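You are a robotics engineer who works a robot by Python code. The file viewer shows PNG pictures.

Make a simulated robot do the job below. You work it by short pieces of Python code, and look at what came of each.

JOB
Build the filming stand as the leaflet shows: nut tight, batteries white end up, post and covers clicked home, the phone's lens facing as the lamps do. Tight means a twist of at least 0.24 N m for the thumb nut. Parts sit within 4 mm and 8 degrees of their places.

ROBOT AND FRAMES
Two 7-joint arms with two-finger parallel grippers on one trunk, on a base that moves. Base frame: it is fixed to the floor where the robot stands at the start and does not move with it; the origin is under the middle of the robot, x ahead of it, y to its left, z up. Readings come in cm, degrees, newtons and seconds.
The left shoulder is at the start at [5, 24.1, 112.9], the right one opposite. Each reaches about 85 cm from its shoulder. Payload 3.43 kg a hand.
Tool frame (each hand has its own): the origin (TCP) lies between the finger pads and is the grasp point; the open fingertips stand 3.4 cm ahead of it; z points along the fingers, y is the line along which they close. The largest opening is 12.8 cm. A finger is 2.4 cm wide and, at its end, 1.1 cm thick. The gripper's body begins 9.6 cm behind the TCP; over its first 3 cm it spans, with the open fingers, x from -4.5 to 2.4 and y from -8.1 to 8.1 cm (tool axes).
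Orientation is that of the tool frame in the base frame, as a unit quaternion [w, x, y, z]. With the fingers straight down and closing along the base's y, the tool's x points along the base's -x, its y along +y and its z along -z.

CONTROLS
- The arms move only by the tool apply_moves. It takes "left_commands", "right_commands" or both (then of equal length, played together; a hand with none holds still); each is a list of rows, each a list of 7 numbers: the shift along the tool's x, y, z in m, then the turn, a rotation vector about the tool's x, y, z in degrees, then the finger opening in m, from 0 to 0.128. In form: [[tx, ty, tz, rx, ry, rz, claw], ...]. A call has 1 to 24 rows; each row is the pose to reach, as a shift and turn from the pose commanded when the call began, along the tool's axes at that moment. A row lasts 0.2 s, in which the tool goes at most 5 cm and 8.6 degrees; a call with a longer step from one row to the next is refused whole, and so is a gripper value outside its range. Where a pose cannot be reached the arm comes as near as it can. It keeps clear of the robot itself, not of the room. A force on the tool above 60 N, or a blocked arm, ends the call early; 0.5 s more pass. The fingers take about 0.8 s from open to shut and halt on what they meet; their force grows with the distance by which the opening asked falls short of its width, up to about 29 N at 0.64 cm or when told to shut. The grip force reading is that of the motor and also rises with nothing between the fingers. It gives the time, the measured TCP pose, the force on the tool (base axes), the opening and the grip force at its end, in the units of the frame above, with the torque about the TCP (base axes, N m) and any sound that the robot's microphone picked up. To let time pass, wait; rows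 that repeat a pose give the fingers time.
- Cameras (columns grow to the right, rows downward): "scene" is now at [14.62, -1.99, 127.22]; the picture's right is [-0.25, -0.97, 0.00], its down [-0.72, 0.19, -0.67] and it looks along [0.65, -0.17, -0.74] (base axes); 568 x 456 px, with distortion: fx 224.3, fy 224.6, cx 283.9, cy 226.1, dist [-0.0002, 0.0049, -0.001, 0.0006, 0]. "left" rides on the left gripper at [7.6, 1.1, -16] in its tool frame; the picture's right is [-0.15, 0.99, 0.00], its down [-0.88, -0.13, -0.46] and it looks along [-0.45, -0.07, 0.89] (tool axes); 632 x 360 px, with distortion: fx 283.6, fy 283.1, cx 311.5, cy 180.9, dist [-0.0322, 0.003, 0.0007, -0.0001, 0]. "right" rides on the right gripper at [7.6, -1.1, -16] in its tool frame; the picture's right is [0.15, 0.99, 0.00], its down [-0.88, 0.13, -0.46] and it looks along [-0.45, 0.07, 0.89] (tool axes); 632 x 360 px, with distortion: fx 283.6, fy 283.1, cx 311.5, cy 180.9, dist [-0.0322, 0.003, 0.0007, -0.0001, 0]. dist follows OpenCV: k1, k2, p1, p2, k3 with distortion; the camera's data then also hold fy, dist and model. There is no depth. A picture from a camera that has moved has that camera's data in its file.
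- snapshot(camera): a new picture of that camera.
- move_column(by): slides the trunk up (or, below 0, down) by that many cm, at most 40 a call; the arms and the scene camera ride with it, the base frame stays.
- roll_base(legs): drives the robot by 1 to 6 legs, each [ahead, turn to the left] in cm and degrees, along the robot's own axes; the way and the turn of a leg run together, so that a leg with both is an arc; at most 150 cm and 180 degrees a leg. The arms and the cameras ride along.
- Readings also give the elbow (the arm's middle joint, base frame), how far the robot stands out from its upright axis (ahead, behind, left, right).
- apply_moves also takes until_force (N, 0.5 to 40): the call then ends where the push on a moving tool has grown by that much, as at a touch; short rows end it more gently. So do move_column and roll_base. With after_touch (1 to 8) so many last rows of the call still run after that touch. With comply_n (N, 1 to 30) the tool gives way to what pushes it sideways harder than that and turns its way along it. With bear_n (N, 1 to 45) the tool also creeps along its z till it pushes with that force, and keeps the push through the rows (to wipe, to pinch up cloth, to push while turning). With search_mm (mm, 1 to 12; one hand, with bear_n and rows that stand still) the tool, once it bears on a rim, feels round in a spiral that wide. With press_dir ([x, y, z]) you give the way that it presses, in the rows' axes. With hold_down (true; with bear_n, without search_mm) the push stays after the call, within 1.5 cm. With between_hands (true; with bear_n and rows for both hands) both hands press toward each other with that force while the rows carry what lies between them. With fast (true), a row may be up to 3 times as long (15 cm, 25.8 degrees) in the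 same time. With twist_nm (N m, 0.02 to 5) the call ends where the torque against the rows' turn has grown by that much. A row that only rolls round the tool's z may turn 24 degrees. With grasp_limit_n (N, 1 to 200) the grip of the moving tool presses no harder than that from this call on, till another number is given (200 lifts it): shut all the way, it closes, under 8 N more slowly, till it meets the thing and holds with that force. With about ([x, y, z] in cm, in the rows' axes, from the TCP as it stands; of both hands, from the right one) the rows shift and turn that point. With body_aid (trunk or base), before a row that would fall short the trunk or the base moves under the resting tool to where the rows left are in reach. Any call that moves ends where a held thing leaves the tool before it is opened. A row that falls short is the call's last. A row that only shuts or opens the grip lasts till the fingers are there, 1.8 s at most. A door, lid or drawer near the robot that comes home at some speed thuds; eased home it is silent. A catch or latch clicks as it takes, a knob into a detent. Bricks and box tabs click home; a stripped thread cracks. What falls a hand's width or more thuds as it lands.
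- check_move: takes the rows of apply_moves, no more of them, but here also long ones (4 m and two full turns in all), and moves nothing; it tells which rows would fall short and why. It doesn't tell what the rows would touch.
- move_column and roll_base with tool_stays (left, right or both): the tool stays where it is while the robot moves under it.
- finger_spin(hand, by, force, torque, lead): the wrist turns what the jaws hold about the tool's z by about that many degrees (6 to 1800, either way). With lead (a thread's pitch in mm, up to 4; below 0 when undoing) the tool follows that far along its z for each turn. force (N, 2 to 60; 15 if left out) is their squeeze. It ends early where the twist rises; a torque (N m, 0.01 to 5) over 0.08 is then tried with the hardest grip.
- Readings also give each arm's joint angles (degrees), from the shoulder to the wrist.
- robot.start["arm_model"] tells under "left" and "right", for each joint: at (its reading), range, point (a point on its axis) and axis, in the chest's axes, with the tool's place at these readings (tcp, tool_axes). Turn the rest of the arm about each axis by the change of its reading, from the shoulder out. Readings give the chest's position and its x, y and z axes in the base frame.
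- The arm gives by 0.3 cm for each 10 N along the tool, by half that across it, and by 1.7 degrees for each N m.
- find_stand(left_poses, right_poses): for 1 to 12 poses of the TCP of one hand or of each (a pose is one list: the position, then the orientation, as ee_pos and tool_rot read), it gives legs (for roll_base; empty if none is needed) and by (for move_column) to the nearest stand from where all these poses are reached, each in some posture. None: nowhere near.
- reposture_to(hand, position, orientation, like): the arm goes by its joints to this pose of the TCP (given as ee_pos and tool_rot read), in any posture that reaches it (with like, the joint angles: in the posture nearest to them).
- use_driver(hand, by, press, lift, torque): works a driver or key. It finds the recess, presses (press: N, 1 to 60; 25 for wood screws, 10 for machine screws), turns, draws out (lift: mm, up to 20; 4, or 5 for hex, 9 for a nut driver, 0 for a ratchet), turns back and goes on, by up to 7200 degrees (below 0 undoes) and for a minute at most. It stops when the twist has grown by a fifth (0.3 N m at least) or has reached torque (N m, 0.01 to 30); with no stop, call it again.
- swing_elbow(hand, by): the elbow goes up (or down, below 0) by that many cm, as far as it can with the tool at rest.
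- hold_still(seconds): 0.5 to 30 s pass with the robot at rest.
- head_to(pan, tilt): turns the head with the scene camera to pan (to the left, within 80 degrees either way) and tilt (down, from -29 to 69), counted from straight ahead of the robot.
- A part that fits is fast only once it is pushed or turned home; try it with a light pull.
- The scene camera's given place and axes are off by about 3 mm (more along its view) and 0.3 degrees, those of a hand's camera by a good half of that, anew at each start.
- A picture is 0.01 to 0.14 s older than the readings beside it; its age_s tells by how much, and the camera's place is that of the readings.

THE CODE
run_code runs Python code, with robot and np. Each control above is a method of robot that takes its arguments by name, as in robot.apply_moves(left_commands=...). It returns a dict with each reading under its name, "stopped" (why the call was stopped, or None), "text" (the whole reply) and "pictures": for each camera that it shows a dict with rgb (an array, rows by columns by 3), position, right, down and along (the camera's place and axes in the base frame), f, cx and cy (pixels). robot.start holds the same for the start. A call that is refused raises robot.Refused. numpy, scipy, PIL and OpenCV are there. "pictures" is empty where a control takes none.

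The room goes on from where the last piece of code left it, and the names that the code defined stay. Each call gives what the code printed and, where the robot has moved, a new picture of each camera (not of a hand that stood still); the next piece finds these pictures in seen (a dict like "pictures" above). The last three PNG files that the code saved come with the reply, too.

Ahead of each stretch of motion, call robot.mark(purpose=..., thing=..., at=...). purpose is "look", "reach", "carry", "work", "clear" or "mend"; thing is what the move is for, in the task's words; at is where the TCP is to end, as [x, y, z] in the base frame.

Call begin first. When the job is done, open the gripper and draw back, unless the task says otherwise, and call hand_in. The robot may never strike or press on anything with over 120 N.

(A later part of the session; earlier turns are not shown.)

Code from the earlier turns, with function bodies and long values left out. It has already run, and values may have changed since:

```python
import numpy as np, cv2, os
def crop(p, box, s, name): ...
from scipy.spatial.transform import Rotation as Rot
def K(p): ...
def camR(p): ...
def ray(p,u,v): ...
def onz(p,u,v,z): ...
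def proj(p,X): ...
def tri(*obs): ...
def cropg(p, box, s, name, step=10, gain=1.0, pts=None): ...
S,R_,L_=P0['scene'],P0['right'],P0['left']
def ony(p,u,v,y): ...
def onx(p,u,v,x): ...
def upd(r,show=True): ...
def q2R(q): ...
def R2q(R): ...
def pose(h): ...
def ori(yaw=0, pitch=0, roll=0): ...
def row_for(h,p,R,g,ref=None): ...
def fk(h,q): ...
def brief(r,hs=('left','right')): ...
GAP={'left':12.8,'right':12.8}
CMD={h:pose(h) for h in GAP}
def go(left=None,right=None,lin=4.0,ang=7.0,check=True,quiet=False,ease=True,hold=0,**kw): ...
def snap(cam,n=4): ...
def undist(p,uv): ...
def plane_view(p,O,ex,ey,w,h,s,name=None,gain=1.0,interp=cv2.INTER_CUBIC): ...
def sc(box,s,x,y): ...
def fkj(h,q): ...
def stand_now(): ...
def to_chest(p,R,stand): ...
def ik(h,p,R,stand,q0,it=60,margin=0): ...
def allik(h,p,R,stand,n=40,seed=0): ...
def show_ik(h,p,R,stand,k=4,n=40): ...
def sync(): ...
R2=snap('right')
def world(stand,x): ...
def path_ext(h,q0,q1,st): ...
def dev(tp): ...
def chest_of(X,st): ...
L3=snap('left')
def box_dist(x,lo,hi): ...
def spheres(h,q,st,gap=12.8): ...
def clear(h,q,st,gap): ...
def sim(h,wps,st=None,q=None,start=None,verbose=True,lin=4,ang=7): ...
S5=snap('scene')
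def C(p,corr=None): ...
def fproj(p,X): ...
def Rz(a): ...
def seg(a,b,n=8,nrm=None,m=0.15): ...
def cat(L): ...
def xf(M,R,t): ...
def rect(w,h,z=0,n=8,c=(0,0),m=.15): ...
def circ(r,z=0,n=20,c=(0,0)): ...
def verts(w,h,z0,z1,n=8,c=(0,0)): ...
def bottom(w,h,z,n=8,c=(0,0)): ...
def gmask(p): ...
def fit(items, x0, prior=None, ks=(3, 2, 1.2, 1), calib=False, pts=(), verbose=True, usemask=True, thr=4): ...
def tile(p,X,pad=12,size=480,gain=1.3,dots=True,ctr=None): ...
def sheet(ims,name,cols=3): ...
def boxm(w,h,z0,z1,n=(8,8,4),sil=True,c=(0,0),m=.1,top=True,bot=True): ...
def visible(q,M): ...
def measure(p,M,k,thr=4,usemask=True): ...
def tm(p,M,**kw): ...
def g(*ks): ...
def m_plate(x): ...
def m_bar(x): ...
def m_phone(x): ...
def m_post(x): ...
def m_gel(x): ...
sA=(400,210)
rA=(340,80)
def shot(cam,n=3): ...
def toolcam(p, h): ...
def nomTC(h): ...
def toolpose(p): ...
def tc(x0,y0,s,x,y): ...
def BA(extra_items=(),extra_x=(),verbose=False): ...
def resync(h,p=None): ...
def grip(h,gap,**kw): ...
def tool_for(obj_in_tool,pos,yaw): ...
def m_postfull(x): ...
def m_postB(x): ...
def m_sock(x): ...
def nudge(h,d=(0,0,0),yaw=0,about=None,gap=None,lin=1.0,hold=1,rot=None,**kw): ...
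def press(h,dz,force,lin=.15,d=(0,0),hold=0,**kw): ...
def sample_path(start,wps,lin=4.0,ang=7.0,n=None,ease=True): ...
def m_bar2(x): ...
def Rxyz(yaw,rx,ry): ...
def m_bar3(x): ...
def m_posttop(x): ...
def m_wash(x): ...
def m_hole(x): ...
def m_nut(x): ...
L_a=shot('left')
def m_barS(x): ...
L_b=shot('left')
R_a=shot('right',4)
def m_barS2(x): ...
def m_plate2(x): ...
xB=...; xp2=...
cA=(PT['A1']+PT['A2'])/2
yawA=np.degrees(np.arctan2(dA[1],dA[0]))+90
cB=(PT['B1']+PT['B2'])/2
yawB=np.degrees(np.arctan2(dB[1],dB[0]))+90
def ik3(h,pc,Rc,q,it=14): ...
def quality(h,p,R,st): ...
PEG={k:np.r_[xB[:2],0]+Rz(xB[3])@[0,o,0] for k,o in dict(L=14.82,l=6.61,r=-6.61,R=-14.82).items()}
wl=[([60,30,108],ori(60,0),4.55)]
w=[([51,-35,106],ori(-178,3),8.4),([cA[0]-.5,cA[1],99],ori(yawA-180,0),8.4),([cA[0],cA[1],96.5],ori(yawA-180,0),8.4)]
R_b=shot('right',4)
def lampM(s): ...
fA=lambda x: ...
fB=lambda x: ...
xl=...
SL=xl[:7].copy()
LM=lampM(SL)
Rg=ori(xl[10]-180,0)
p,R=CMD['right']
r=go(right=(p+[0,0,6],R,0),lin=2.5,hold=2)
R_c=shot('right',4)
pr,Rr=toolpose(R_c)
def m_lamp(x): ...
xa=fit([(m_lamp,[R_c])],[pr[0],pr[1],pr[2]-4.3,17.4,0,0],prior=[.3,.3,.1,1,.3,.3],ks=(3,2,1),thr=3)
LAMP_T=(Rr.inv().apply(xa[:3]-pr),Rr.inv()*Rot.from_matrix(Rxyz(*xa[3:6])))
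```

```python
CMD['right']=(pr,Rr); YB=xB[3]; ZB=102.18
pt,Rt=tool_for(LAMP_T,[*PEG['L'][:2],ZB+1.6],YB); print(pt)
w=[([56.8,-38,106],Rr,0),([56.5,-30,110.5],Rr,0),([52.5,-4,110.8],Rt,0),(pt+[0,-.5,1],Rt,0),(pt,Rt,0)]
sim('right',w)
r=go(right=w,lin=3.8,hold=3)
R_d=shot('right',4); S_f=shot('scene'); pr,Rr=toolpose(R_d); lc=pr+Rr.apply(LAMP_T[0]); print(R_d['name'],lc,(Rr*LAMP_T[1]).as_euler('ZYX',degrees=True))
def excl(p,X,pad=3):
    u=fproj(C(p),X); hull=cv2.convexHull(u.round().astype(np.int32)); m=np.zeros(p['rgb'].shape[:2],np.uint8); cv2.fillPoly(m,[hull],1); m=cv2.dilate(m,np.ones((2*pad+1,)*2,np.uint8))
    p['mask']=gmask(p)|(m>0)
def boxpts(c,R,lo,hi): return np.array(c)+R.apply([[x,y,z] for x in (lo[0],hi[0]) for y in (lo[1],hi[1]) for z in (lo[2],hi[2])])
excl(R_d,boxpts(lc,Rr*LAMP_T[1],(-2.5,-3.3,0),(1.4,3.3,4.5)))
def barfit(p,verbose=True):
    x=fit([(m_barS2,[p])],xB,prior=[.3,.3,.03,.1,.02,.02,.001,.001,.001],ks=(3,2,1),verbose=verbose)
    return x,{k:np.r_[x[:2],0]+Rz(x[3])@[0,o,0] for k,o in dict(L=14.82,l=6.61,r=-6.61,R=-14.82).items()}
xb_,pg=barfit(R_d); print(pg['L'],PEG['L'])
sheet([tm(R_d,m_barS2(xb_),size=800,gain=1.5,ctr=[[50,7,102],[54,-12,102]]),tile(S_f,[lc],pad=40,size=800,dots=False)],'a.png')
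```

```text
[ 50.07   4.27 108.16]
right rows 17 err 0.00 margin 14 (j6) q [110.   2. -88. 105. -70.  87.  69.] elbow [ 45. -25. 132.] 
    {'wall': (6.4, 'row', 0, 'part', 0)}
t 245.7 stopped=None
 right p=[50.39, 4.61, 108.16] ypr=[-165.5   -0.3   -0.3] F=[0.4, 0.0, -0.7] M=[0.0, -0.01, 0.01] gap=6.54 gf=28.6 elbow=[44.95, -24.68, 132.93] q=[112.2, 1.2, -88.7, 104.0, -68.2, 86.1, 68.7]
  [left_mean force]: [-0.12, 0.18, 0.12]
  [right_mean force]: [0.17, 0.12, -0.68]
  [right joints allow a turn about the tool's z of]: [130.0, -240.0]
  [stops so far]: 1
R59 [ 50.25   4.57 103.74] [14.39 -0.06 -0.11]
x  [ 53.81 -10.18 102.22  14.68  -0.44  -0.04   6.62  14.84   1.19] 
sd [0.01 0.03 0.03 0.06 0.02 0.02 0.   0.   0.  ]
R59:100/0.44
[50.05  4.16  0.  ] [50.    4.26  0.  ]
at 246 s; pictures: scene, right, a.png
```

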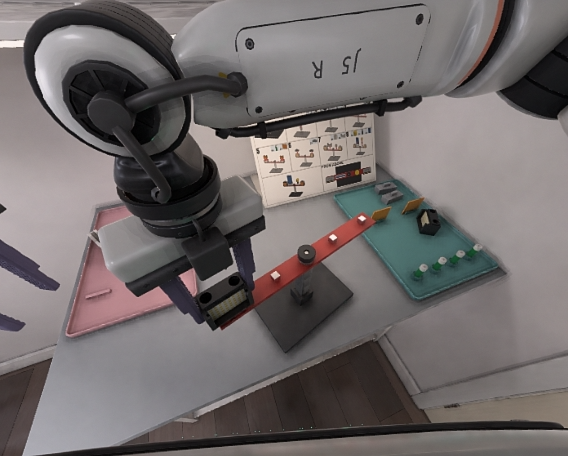

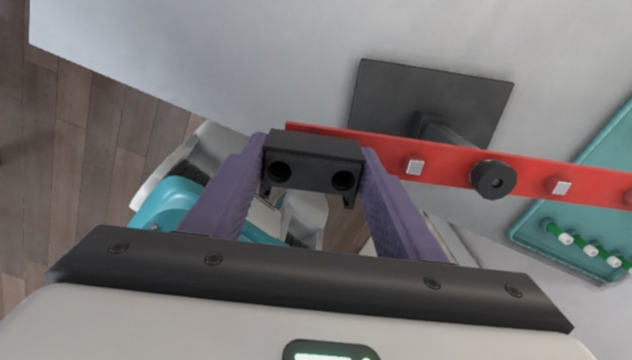

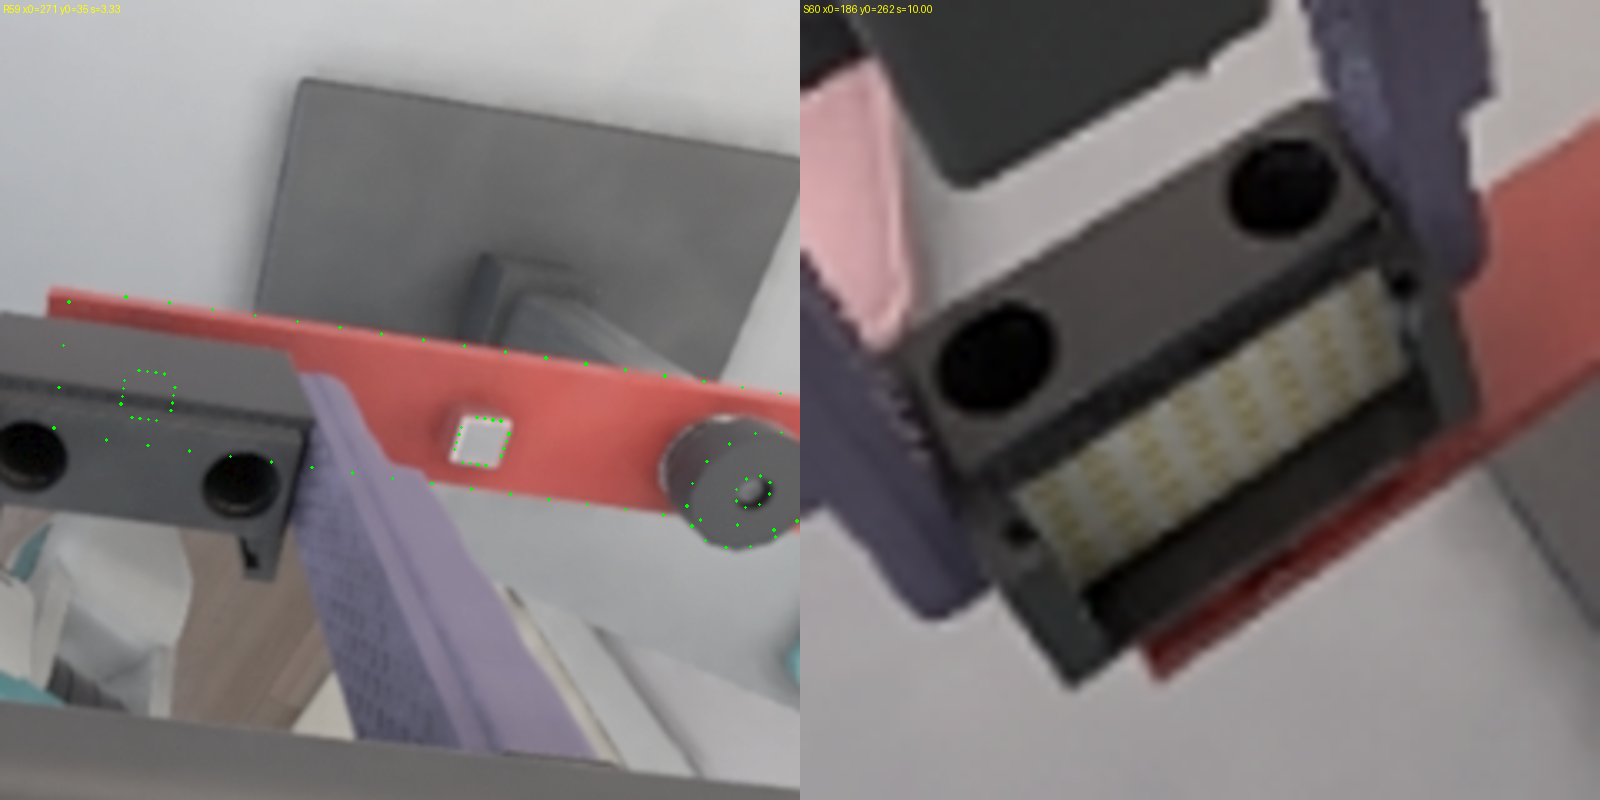

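```python
CMD['right']=(pr,Rr)
robot.mark(purpose='work',thing='lamp',at=[50.1,4.2,106.6])
r=nudge('right',(-.17,-.28,-.15),yaw=.3,lin=.25,hold=2,quiet=True)
p_=shot('right',1); pr,Rr=toolpose(p_); print(pr+Rr.apply(LAMP_T[0]))
def seek(h,n,mm,down=True,**kw):
    R=CMD[h][1]; d=R.inv().apply([0,0,-1]); k={} if d[2]>.999 else {'press_dir':[float(x) for x in d]}
    r=upd(robot.apply_moves(**{h+'_commands':[[0,0,0,0,0,0,GAP[h]/100]]*3},bear_n=n,search_mm=mm,**k,**kw)); brief(r,(h,)); return r
r=seek('right',8,4)
R_e=shot('right',4); S_g=shot('scene'); pr,Rr=toolpose(R_e); lc=pr+Rr.apply(LAMP_T[0]); print(R_e['name'],lc,(Rr*LAMP_T[1]).as_euler('ZYX',degrees=True))
sheet([tile(R_e,[lc],pad=70,size=700,dots=False),tile(S_g,[lc],pad=40,size=700,dots=False)],'a.png')
```

```text
[ 50.1    4.23 103.61]
t 264.4 stopped=None
 right p=[50.43, 4.5, 106.52] ypr=[-167.6   -0.1   -0.1] F=[0.4, 2.4, 6.2] M=[-0.02, -0.06, -0.01] gap=6.54 gf=28.6 elbow=[44.78, -25.03, 131.93] q=[110.8, 1.4, -90.3, 105.1, -69.8, 84.8, 71.2]
  [left_mean force]: [-0.07, 0.01, 0.04]
  [right_mean force]: [-0.06, -0.45, 6.84]
  [right joints allow a turn about the tool's z of]: [130.0, -240.0]
  [the right tool went since the first touch]: [0.15, 0.2, 0.0]
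  [stops so far]: 1
R62 [ 50.11   4.49 102.28] [12.37  0.13 -0.09]
at 264 s; pictures: scene, right, a.png
```

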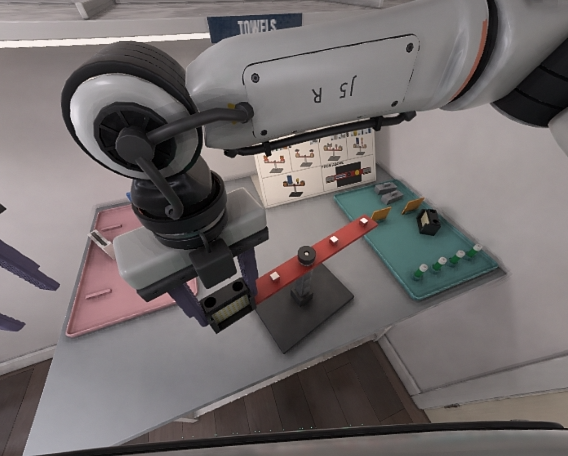

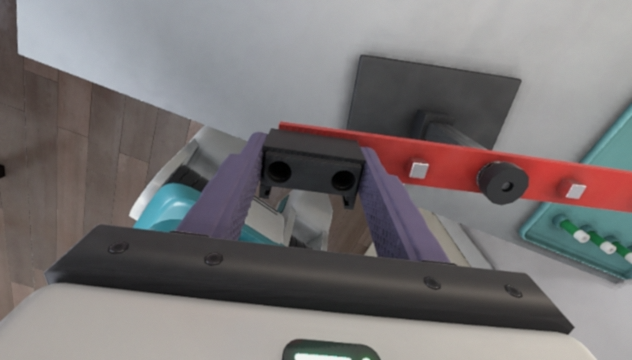

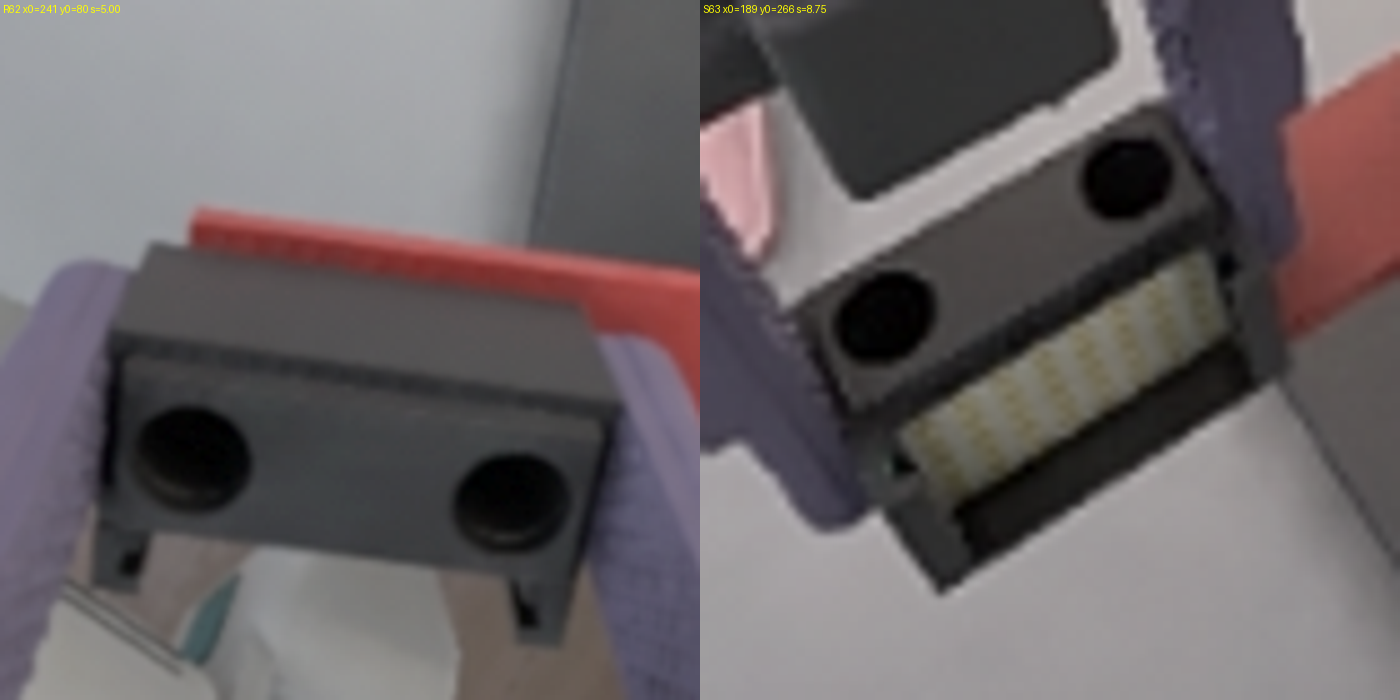

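```python
def m_barS2(x): # x,y,z,yaw,rx,ry,o1,o2,peg h
    M=cat([boxm(BL_,3.6,-.65,0,(30,4,0),m=.04)]+[rect(1.2,1.2,x[8],4,c=(s*o,0),m=.25) for s in (-1,1) for o in x[6:8]]+[circ(1.58,2.0,16),circ(.43,2.0,8)])
    return xf(M,Rxyz(x[3]-90,x[4],x[5]),x[:3])
BL_=34.7
excl(R_e,boxpts(lc,Rr*LAMP_T[1],(-2.5,-3.3,0),(1.4,3.3,4.5)))
xb_=fit([(m_barS2,[R_e])],xB,prior=[.3,.3,.1,2,.3,.3,.001,.001,.001],ks=(4,3,2,1))
xb_s=fit([(m_barS2,[S_g])],xB,prior=[.3,.3,.02,2,.02,.02,.001,.001,.001],ks=(3,2,1))
xb_s0=fit([(m_barS2,[S_f])],xB,prior=[.3,.3,.02,2,.02,.02,.001,.001,.001],ks=(3,2,1))
for p in (S_f,S_g,R_d,R_e): fit([(m_plate2,[p])],xp2,prior=[.5,.5,.01,2,.01,.01,.01],ks=(3,2,1))
print(np.r_[xb_[:2],0]+Rz(xb_[3])@[0,14.82,0])
sheet([tm(R_e,m_barS2(xb_),size=900,gain=1.5,ctr=[[50,7,102],[54,-18,102]])],'a.png')
```

```text
x  [ 53.52  -9.89 102.36  12.97   0.21   0.31   6.62  14.84   1.19] 
sd [0.01 0.06 0.07 0.1  0.43 0.27 0.   0.   0.  ]
R62:96/0.41
x  [ 53.51  -9.99 102.21  13.14  -0.44  -0.04   6.62  14.84   1.19] 
sd [0.02 0.02 0.02 0.11 0.02 0.02 0.   0.   0.  ]
S63:141/0.33
x  [ 53.74 -10.09 102.22  14.82  -0.44  -0.04   6.62  14.84   1.19] 
sd [0.02 0.03 0.02 0.1  0.02 0.02 0.   0.   0.  ]
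S60:150/0.40
x  [ 53.89 -10.02  87.18  15.52  13.82  20.05   0.72] 
sd [0.02 0.02 0.01 0.24 0.01 0.01 0.01]
S60:43/0.35
x  [53.68 -9.94 87.18 13.77 13.82 20.05  0.72] 
sd [0.02 0.02 0.01 0.24 0.01 0.01 0.01]
S63:42/0.35
x  [ 53.85 -10.15  87.18  15.11  13.82  20.05   0.72] 
sd [0.01 0.02 0.01 0.13 0.01 0.01 0.01]
R59:34/0.27
x  [53.58 -9.95 87.18 13.55 13.81 20.05  0.72] 
sd [0.01 0.01 0.01 0.13 0.01 0.01 0.01]
R62:33/0.13
[50.2   4.55  0.  ]
at 264 s; pictures: a.png
```

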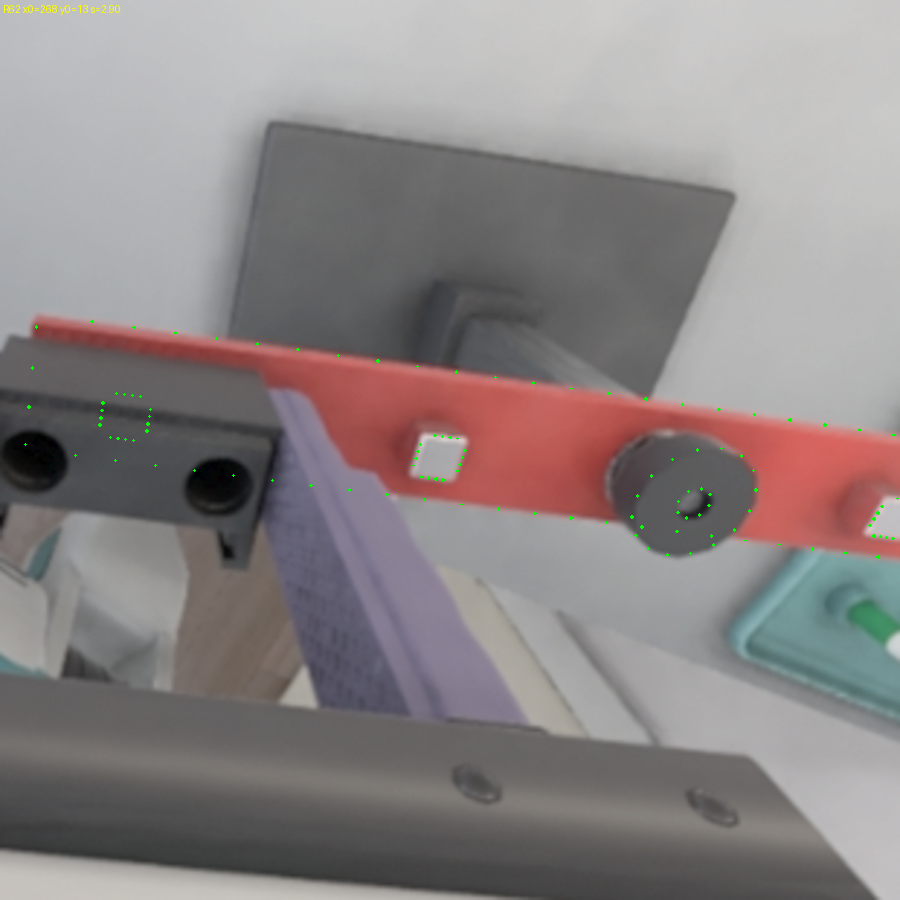

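```python
xB=np.r_[53.52,-9.93,102.22,13.05,0,0,xB[6:]]; YB=xB[3]
def pegs(x): return {k:np.r_[x[:2],0]+Rz(x[3])@[0,o,0] for k,o in dict(L=14.82,l=6.61,r=-6.61,R=-14.82).items()}
PEG=pegs(xB)
CMD['right']=(pr,Rr)
r=press('right',-.6,6,lin=.1,quiet=True); print(r['right_ee_pos'],r['right_contact_force'],r.get('heard'))
p,R=CMD['right']
r=go(right=(p+[0,0,.2],R,0),lin=.1,hold=3,check=False)
```

```text
t 265.9 stopped=stopped in row 5 (right hand): the force on the tool changed by as much as was asked; the commanded pose now lies on the row's line, as far along as the tool got
 right p=[50.42, 4.47, 106.55] ypr=[-167.6   -0.    -0.2] F=[0.5, 1.6, 0.9] M=[0.09, 0.04, 0.01] gap=6.54 gf=29.3 elbow=[44.78, -25.03, 131.93] q=[110.8, 1.4, -90.2, 105.0, -69.7, 84.8, 71.2]
  [right joints allow a turn about the tool's z of]: [130.0, -240.0]
  [stops so far]: 1
  [stopped in row 5 (right hand)]: the force on the tool changed by as much as was asked; the commanded pose now lies on the row's line, as far along as the tool got
[50.42, 4.47, 106.55] [0.5, 1.6, 0.9] None
t 267.2 stopped=None
 right p=[50.4, 4.46, 106.57] ypr=[-167.6   -0.1   -0.1] F=[2.1, 1.7, -2.2] M=[0.05, -0.13, 0.02] gap=6.54 gf=28.4 elbow=[45.04, -25.11, 132.07] q=[110.9, 1.5, -90.2, 105.2, -69.7, 84.8, 71.4]
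  [left_mean force]: [-0.15, -0.19, 0.1]
  [right_mean force]: [2.66, 2.01, -1.78]
  [right joints allow a turn about the tool's z of]: [130.0, -240.0]
  [stops so far]: 1
at 267 s; pictures: scene
```

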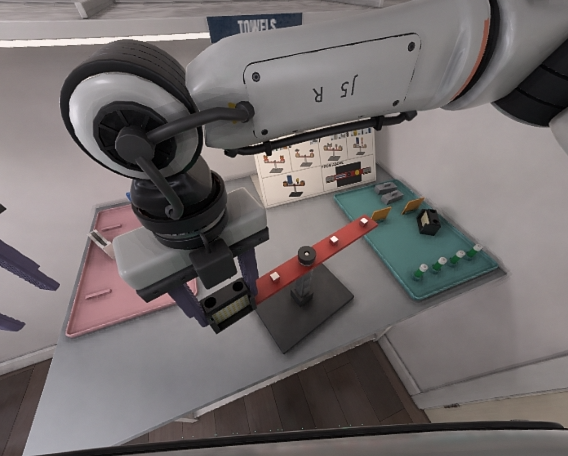

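```python
def m_gel(x): # x,y,ztop,yaw,w,thick,lean
    return xf(cat([boxm(x[5],x[4],-4.0,0,(0,10,7),bot=False)]),Rxyz(x[3],0,x[6]),x[:3])
g1=[tri((C(S5),*sc(sA,7,*a)),(C(R2),*sc(rA,4,*b)))[0] for a,b in [((245,283),(798,218)),((405,278),(745,370))]]
g2=[tri((C(S5),*sc(sA,7,*a)),(C(R2),*sc(rA,4,*b)))[0] for a,b in [((578,271),(697,510)),((734,269),(655,620))]]
print(g1,g2)
GV=[R_b,R_c,R_a,L3,S5,R2,L_a]
xg1=fit([(m_gel,GV)],[*np.mean(g1,0),-2,5.6,.25,0],prior=[.5,.5,.5,3,.5,.1,3],ks=(3,2,1))
xg2=fit([(m_gel,GV)],[*np.mean(g2,0),-2,5.6,.25,0],prior=[.5,.5,.5,3,.5,.1,3],ks=(3,2,1))
sheet([tm(p,m_gel(x),size=400,gain=1.2) for x in (xg1,xg2) for p in (R_b,R2,L_a)],'a.png')
cropg(R_c,(470,0,632,80),7,'b.png',gain=1.2)
cropg(L_b,(0,180,110,280),8,'c.png',gain=1.2)
```

```text
[array([ 66.43, -38.03,  92.31]), array([ 66.12, -43.67,  92.45])] [array([ 65.69, -49.49,  92.83]), array([ 65.44, -55.05,  92.76])]
x  [ 66.51 -41.04  92.3   -1.73   5.86  -0.08   0.69] 
sd [0.01 0.02 0.02 0.25 0.03 0.03 0.38]
R57:20/0.86 R58:22/0.47 R54:21/0.66 L3:24/0.38 S5:24/0.51 R2:24/0.43 L46:24/0.71
x  [ 65.6  -52.35  92.67   0.78   5.76   0.42  -2.53] 
sd [0.01 0.03 0.03 0.24 0.07 0.03 0.31]
R57:14/0.78 R58:13/0.77 R54:9/0.62 L3:16/0.49 S5:24/0.36 R2:24/0.27 L46:10/0.29
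at 267 s; pictures: a.png, b.png, c.png
```

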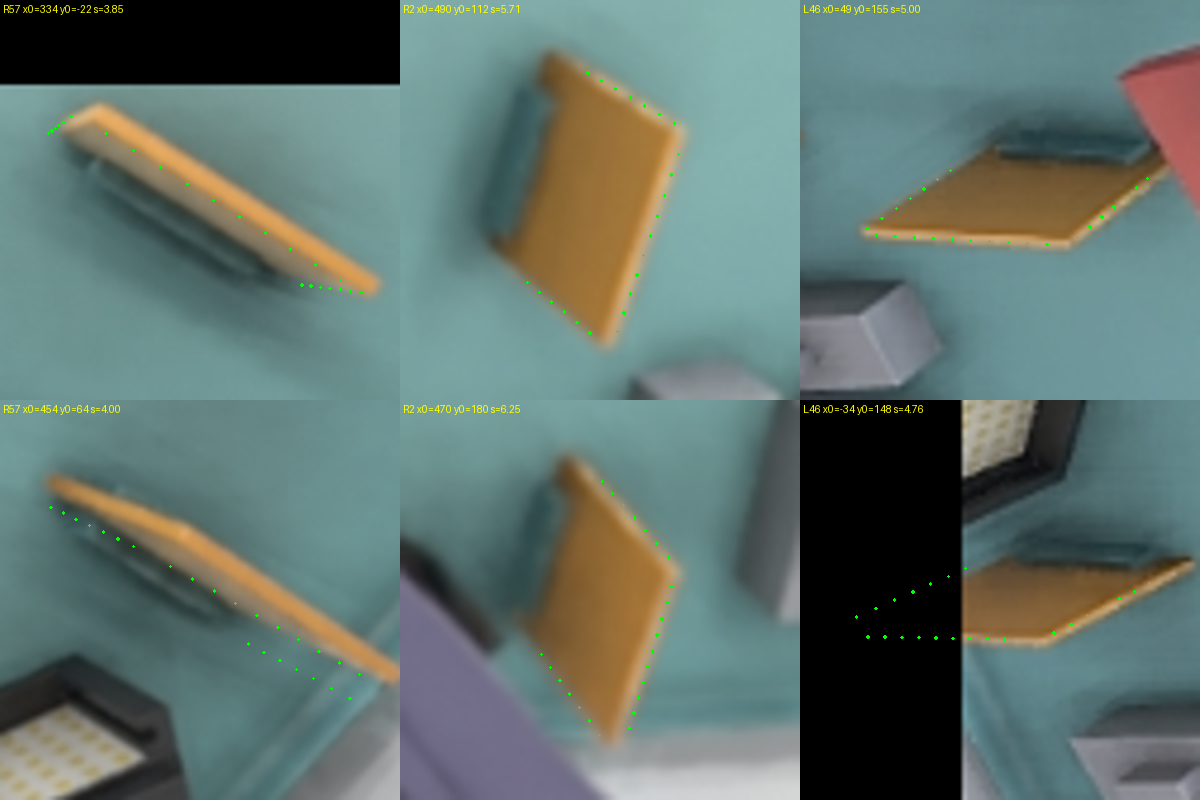

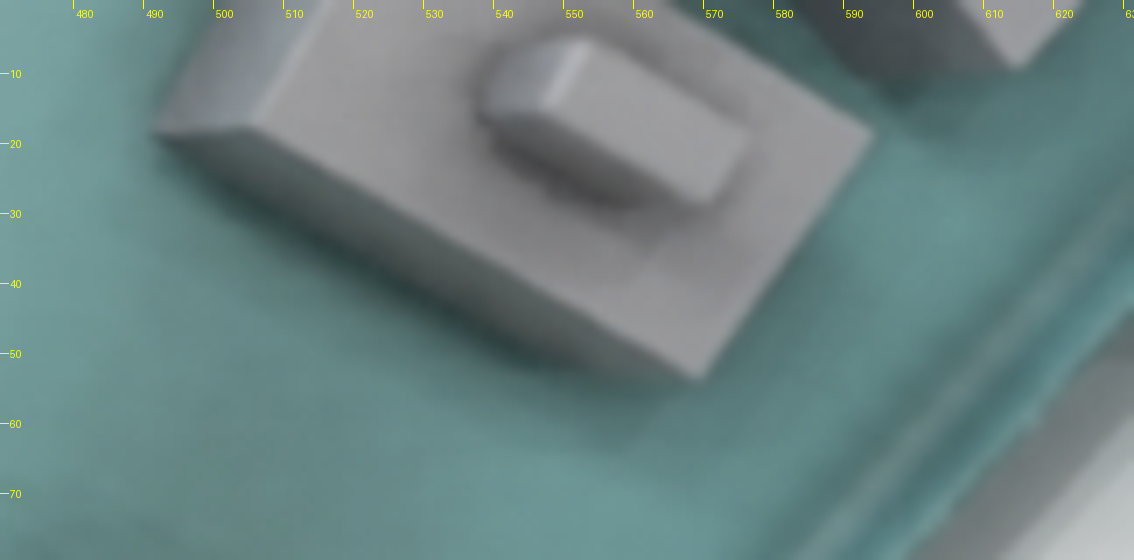

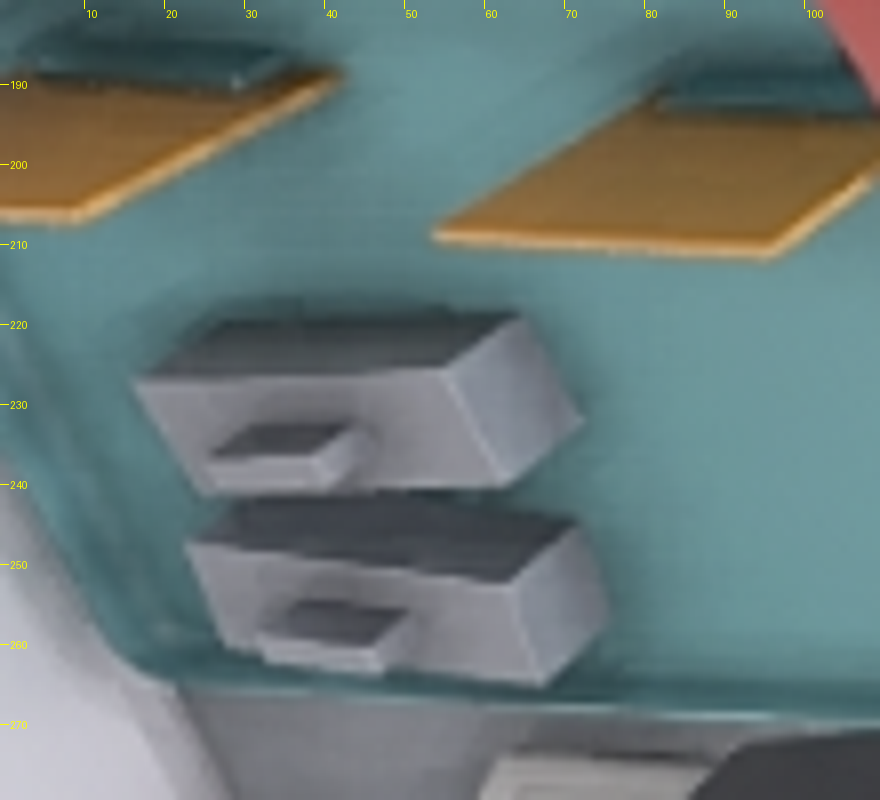

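```python
g1=[tri((C(R_b),*tc(334,-22,3.85,102,111)),(C(R2),*tc(490,112,5.71,280,128)),(C(L_a),*tc(49,155,5,270,244))),tri((C(R_b),*tc(334,-22,3.85,375,288)),(C(R2),*tc(490,112,5.71,208,343)),(C(L_a),*tc(49,155,5,65,231)))]
g2=[tri((C(R_b),*tc(454,64,4,187,130)),(C(R2),*tc(470,180,6.25,277,172)),(C(L_a),*tc(-34,148,4.76,247,241))),tri((C(R_b),553,133),(C(R2),*tc(470,180,6.25,211,338)))]
print(g1,g2)
GV=[R_b,R_c,R_a,R2,L_a,L_b,S5]
xg1=fit([(m_gel,GV)],[*np.mean([a[0] for a in g1],0),-2,5.7,.3,0],prior=[.5,.5,.5,3,.5,.01,3],ks=(2,1.2,1))
xg2=fit([(m_gel,GV)],[*np.mean([a[0] for a in g2],0),-2,5.7,.3,0],prior=[.5,.5,.5,3,.5,.01,3],ks=(2,1.2,1))
lb=(0,180);rc=(470,0)
cv1=[tri((C(L_b),*sc(lb,8,*a)),(C(R_c),*sc(rc,7,*b))) for a,b in [((446,368),(252,125)),((134,382),(701,379)),((205,494),(875,133)),((518,314),(152,132)),((314,456),(545,108)),((208,458),(706,203))]]
print(cv1)
cv2_=[onz(C(L_b),*sc(lb,8,*a),cv1[0][0][2]) for a in [(507,582),(186,540),(224,647),(543,686)]]; print(cv2_)
sheet([tm(p,m_gel(x),size=400,gain=1.2) for x in (xg1,xg2) for p in (R_b,R2,L_a)],'a.png')
```

```text
[(array([ 66.87, -38.47,  91.71]), [0.06, 0.13, 0.07]), (array([ 66.62, -44.11,  91.82]), [0.04, 0.08, 0.05])] [(array([ 66.49, -50.47,  91.73]), [0.03, 0.06, 0.07]), (array([ 66.22, -56.07,  91.75]), [0.13, 0.13])]
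x  [ 66.65 -41.22  91.93  -1.45   5.68   0.29  -2.06] 
sd [0.01 0.02 0.02 0.18 0.03 0.01 0.24]
R57:24/0.69 R58:24/0.43 R54:23/0.36 R2:24/0.44 L46:24/0.15 L49:24/0.40 S5:24/0.38
x  [ 66.28 -53.16  91.9   -1.54   5.73   0.3   -1.57] 
sd [0.01 0.03 0.03 0.19 0.06 0.01 0.28]
R57:24/0.65 R58:24/0.42 R54:7/0.31 R2:24/0.21 L46:10/0.27 L49:8/0.19 S5:24/0.50
[(array([ 71.73, -48.75,  88.71]), [0.02, 0.02]), (array([ 72.2 , -55.23,  88.74]), [0.03, 0.03]), (array([ 74.93, -55.05,  88.71]), [0.01, 0.01]), (array([ 71.65, -48.62,  87.02]), [0.0, 0.0]), (array([ 72.85, -50.71,  90.02]), [0.02, 0.02]), (array([ 73.06, -53.02,  89.91]), [0.02, 0.02])]
[array([ 76.99, -49.61,  88.71]), array([ 76.14, -56.  ,  88.71]), array([ 78.95, -56.49,  88.71]), array([ 79.76, -49.94,  88.71])]
at 267 s; pictures: a.png
```

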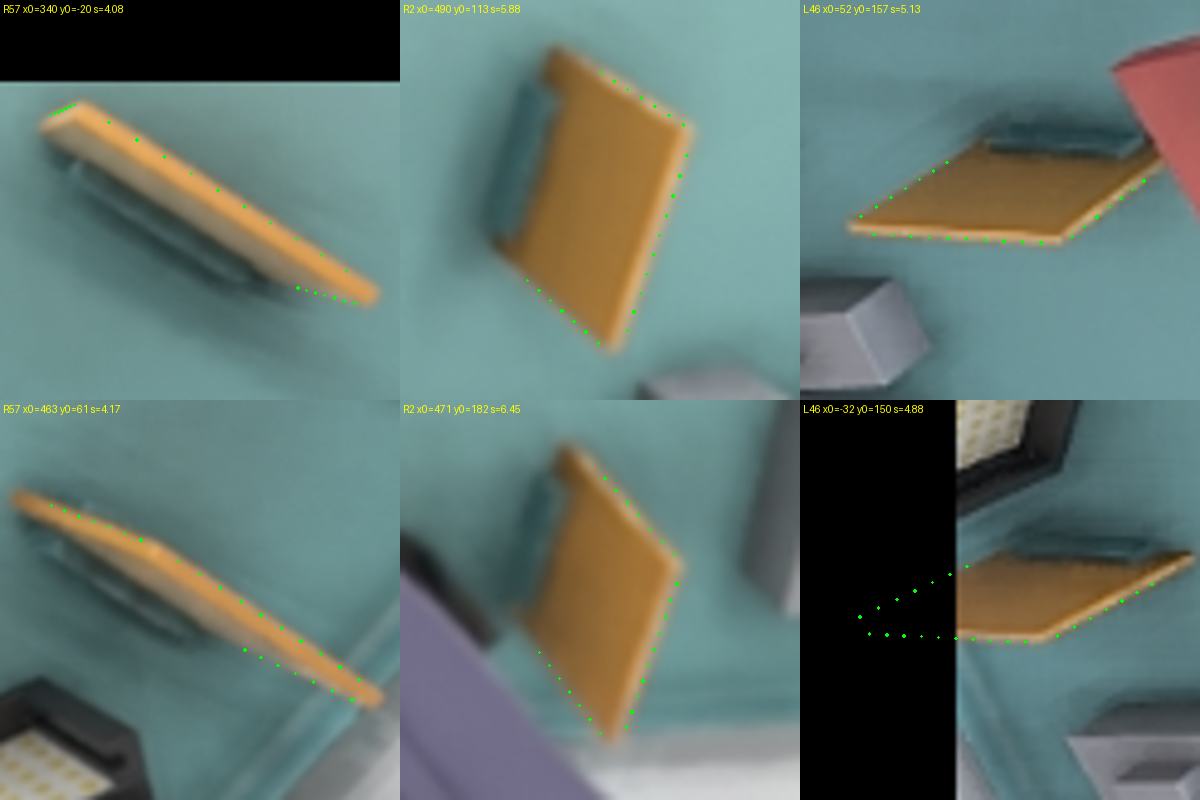

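```python
resync('right'); p,R=CMD['right']
robot.mark(purpose='clear',thing='lamp',at=[50.4,4.5,112])
r=grip('right',8)
robot.mark(purpose='reach',thing='second lamp',at=[59.6,-53.8,90.8])
Rg=ori(xl[14]-360,6); cB=xl[11:13]
def on_axis(c,R,zc,back):  # TCP such that the point c (at height zc) lies 'back' cm ahead along the fingers
    return np.r_[c[:2],zc]-R.apply([0,0,back])
tB=on_axis(cB,Rg,88.6,2.2); print(tB)
w=[(p+[0,0,5.3],R,8),([54,-15,112],ori(-155,1),8),([57.5,-40,106],ori(-135,5),8),(tB+[0,1.5,8],Rg,8),(tB+[0,0,5.6],Rg,8)]
q,e_=sim('right',w); sim('right',(tB,Rg,8),q=q,start=e_)
r=go(right=w,lin=3.8,hold=3)
R_f=shot('right',4); S_h=shot('scene'); pr,Rr=toolpose(R_f); print(R_f['name'],pr)
xb2_=fit([(m_lamp,[R_f])],[*cB,86.42,xl[14],0,0],prior=[.3,.3,.03,2,.05,.05],ks=(3,2,1),thr=3)
sheet([tm(R_f,m_lamp(xb2_),size=700,gain=1.6,pad=40),tile(S_h,[[50.2,4.5,104]],pad=40,size=700,dots=False)],'a.png')
```

```text
t 268.2 stopped=None
 right p=[50.14, 4.52, 106.81] ypr=[-167.6   -0.    -0.1] F=[-0.1, 0.4, -0.3] M=[0.02, -0.03, 0.01] gap=8.02 gf=0.1 elbow=[44.91, -25.34, 132.19] q=[111.0, 1.4, -90.1, 105.3, -69.6, 84.9, 71.5]
  [left_mean force]: [0.04, 0.01, 0.11]
  [right_mean force]: [0.93, 0.81, -0.63]
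  [right joints allow a turn about the tool's z of]: [130.0, -240.0]
  [stops so far]: 1
[ 59.75 -53.59  90.79]
right rows 21 err 0.00 margin 11 (j6) q [ 91.  46. -95.  55. -92.  89. -65.] elbow [ 32. -44. 121.] 
    {'wall': (1.5, 'row', 20, 'part', 8)}
right rows 2 err 0.00 margin 29 (j6) q [ 85.  45. -96.  53. -93.  83. -65.] elbow [ 33. -44. 119.] 
    {'wall': (1.5, 'row', 0, 'part', 8)}
t 274.0 stopped=None
 right p=[59.96, -53.79, 96.7] ypr=[-125.5    6.4   -0.2] F=[-0.8, 0.8, 0.0] M=[0.02, 0.0, 0.0] gap=8.02 gf=0.0 elbow=[32.57, -43.89, 121.55] q=[91.3, 45.3, -94.9, 53.5, -92.5, 90.1, -65.4]
  [left_mean force]: [-0.03, -0.23, -0.22]
  [right_mean force]: [0.13, -0.45, -0.29]
  [right joints allow a turn about the tool's z of]: [230.0, -100.0]
  [stops so far]: 1
R65 [ 59.91 -53.8   96.61]
x  [ 59.57 -53.67  86.37 234.2    0.    -0.  ] 
sd [0.01 0.02 0.04 0.3  0.05 0.05]
R65:60/0.29
at 274 s; pictures: scene, right, a.png
```

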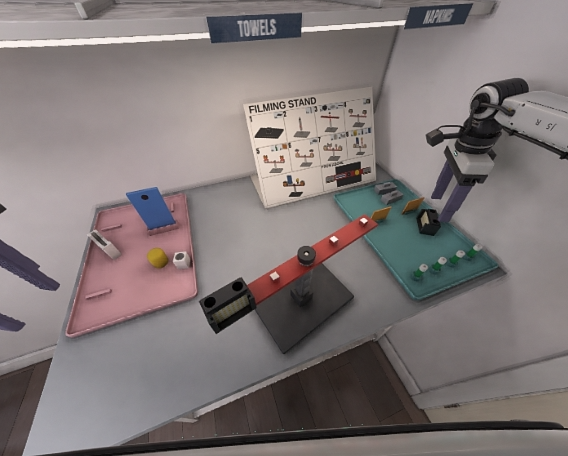

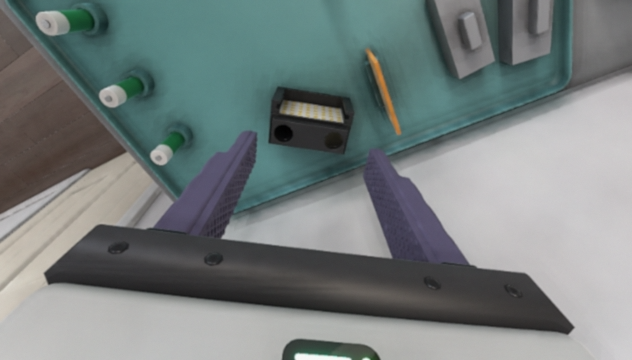

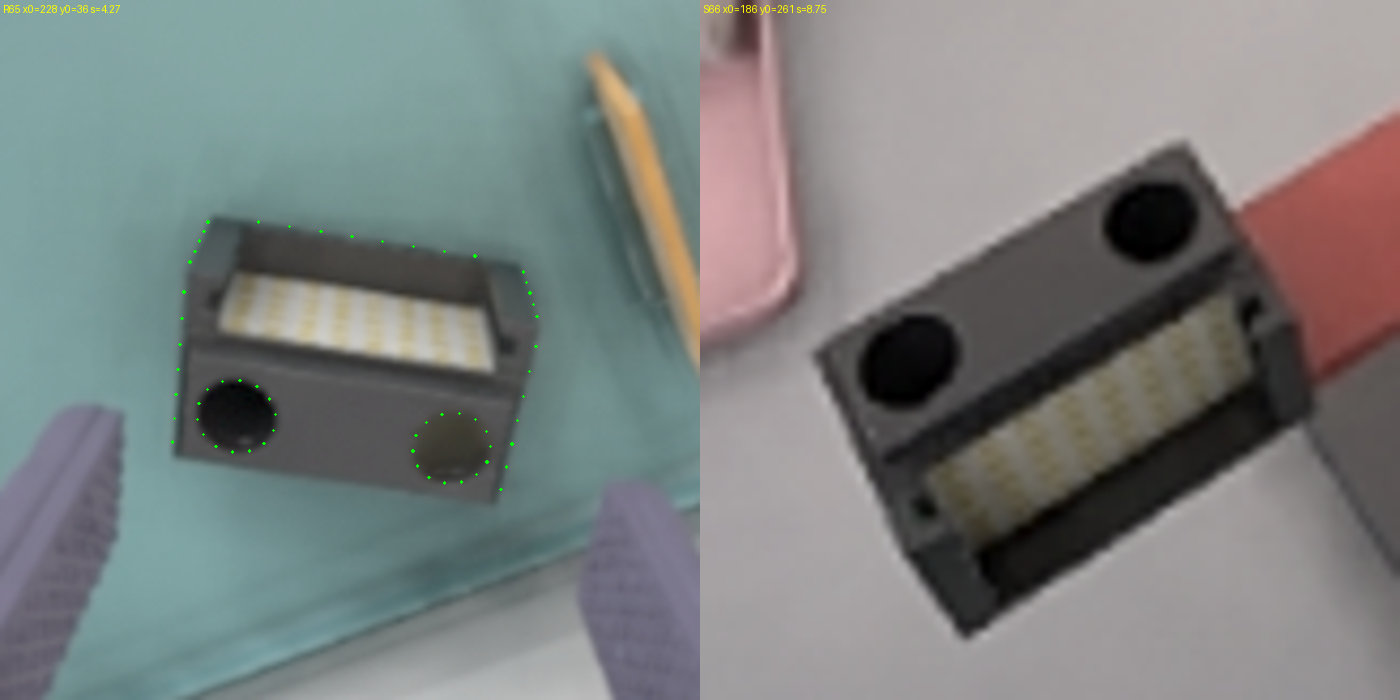

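```python
def blend(h,p,k=.7):
    pm,Rm=toolpose(p); pc,Rc=CMD[h]; CMD[h]=(pc+k*(pm-pc),Rc*Rot.from_rotvec(k*(Rc.inv()*Rm).as_rotvec())); return pm,Rm
blend('right',R_f); Rg=ori(234.3-360,6); tB=on_axis([59.58,-53.7],Rg,88.6,2.2)
r=go(right=[(tB+[0,0,4.2],Rg,8),(tB,Rg,8)],lin=1.2,until_force=6,quiet=True)
r=grip('right',0)
robot.mark(purpose='carry',thing='second lamp',at=[56.9,-24.4,106.6])
p,R=CMD['right']
r=go(right=[(p+[0,0,3],R,0),(p+[-.3,1.5,7],R,0)],lin=2.5,hold=2)
R_g=shot('right',4); pr,Rr=blend('right',R_g); print(R_g['name'],pr)
xa=fit([(m_lamp,[R_g])],[*(pr+[-.14,-.2,-4.4]),234.3,0,0],prior=[.3,.3,.1,1,.3,.3],ks=(3,2,1),thr=3)
LAMP_T=(Rr.inv().apply(xa[:3]-pr),Rr.inv()*Rot.from_matrix(Rxyz(*xa[3:6]))); print(LAMP_T[0])
sheet([tm(R_g,m_lamp(xa),size=700,gain=1.8)],'a.png')
```

```text
t 278.0 stopped=None
 right p=[59.62, -53.5, 90.84] ypr=[-125.5    6.1    0.1] F=[-0.3, 0.1, 0.8] M=[-0.02, -0.03, -0.01] gap=6.54 gf=29.2 elbow=[32.61, -43.87, 119.19] q=[85.1, 45.3, -95.3, 53.7, -93.2, 83.4, -64.5]
  [left_mean force]: [0.29, -0.34, -0.06]
  [right_mean force]: [-0.13, -0.24, 0.04]
  [right joints allow a turn about the tool's z of]: [230.0, -100.0]
  [stops so far]: 1
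t 279.4 stopped=None
 right p=[59.45, -52.12, 97.87] ypr=[-125.6    6.     0. ] F=[-0.1, 0.4, -0.9] M=[-0.07, -0.02, -0.03] gap=6.54 gf=29.2 elbow=[31.39, -44.77, 121.7] q=[92.2, 47.5, -93.8, 60.0, -93.0, 91.7, -61.1]
  [left_mean force]: [0.16, -0.3, -0.09]
  [right_mean force]: [0.07, 0.55, 0.15]
  [right joints allow a turn about the tool's z of]: [230.0, -110.0]
  [stops so far]: 1
R67 [ 59.61 -51.99  97.9 ]
x  [ 59.56 -52.09  93.46 234.27  -0.05   0.13] 
sd [0.02 0.02 0.04 0.27 0.24 0.23]
R67:45/0.20
[0.35 0.   4.42]
at 279 s; pictures: scene, right, a.png
```

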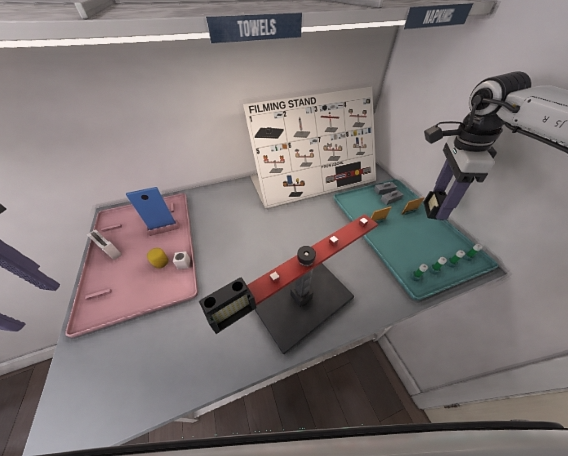

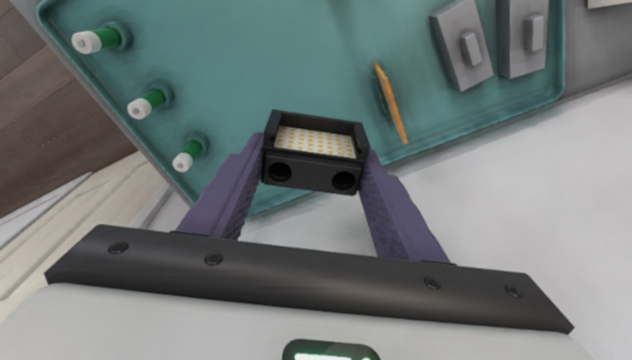

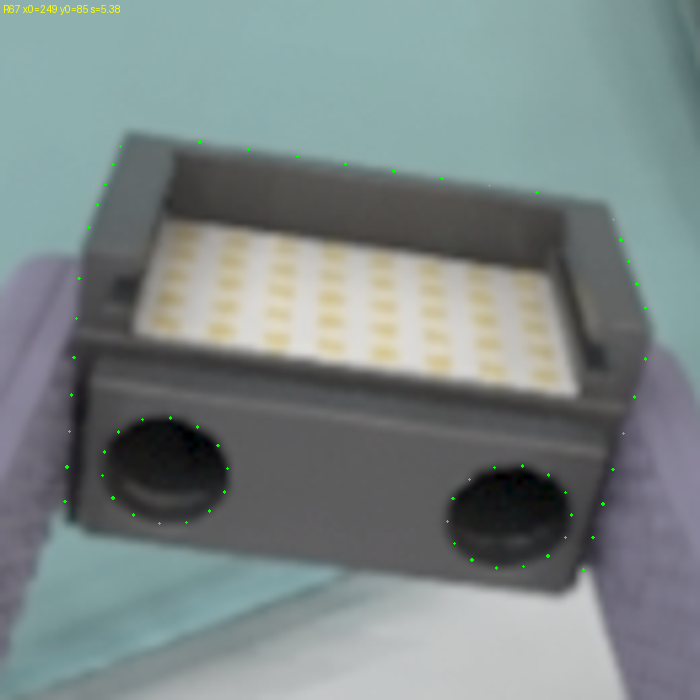

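```python
xb_s=fit([(m_barS2,[S_h])],xB,prior=[.3,.3,.02,2,.02,.02,.001,.001,.001],ks=(2,1))
pt,Rt=tool_for(LAMP_T,[*PEG['R'][:2],ZB+1.65],YB); print(pt)
w=[([58.5,-43,105],ori(-90,6),0),([57.2,-31,109.5],ori(-25,6),0),(pt+[0,-.6,.8],Rt,0),(pt,Rt,0)]
sim('right',w)
r=go(right=w,lin=3.6,hold=3)
R_h=shot('right',4); S_i=shot('scene'); pr,Rr=toolpose(R_h); lc=pr+Rr.apply(LAMP_T[0]); print(R_h['name'],lc,(Rr*LAMP_T[1]).as_euler('ZYX',degrees=True))
excl(R_h,boxpts(lc,Rr*LAMP_T[1],(-2.5,-3.3,0),(1.4,3.3,4.5)))
xb_=fit([(m_barS2,[R_h])],xB,prior=[.3,.3,.03,.3,.02,.02,.001,.001,.001],ks=(3,2,1)); print(pegs(xb_)['R'],PEG['R'])
sheet([tm(R_h,m_barS2(xb_),size=800,gain=1.5,ctr=[[58,-28,102],[53,-8,102]]),tile(S_i,[lc],pad=40,size=800,dots=False)],'a.png')
```

```text
x  [ 53.51 -10.   102.22  13.13  -0.     0.     6.62  14.84   1.19] 
sd [0.02 0.02 0.02 0.11 0.02 0.02 0.   0.   0.  ]
S66:144/0.32
[ 56.75 -24.41 108.26]
right rows 25 err 0.03 margin 15 (j6) q [ 100.   46.  -83.  108.  -82.   96. -150.] elbow [ 32. -44. 126.] 
    {'wall': (4.5, 'row', 0, 'part', 8)}
t 285.5 stopped=None
 right p=[56.67, -24.47, 108.32] ypr=[13.2  6.1  0.1] F=[0.2, 0.5, -0.8] M=[0.0, 0.02, -0.02] gap=6.54 gf=29.2 elbow=[31.89, -44.18, 125.77] q=[101.8, 45.9, -84.6, 107.4, -80.9, 95.4, -149.7]
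  [left_mean force]: [-0.44, 0.19, 0.06]
  [right_mean force]: [-0.24, -0.05, -0.45]
  [right joints allow a turn about the tool's z of]: [320.0, -20.0]
  [stops so far]: 1
R68 [ 56.81 -24.23 103.97] [13.09  0.01 -0.02]
x  [ 53.53  -9.8  102.25  13.07  -0.     0.     6.62  14.84   1.19] 
sd [0.01 0.03 0.04 0.08 0.02 0.02 0.   0.   0.  ]
R68:94/0.47
[ 56.88 -24.23   0.  ] [ 56.87 -24.37   0.  ]
at 286 s; pictures: scene, right, a.png
```

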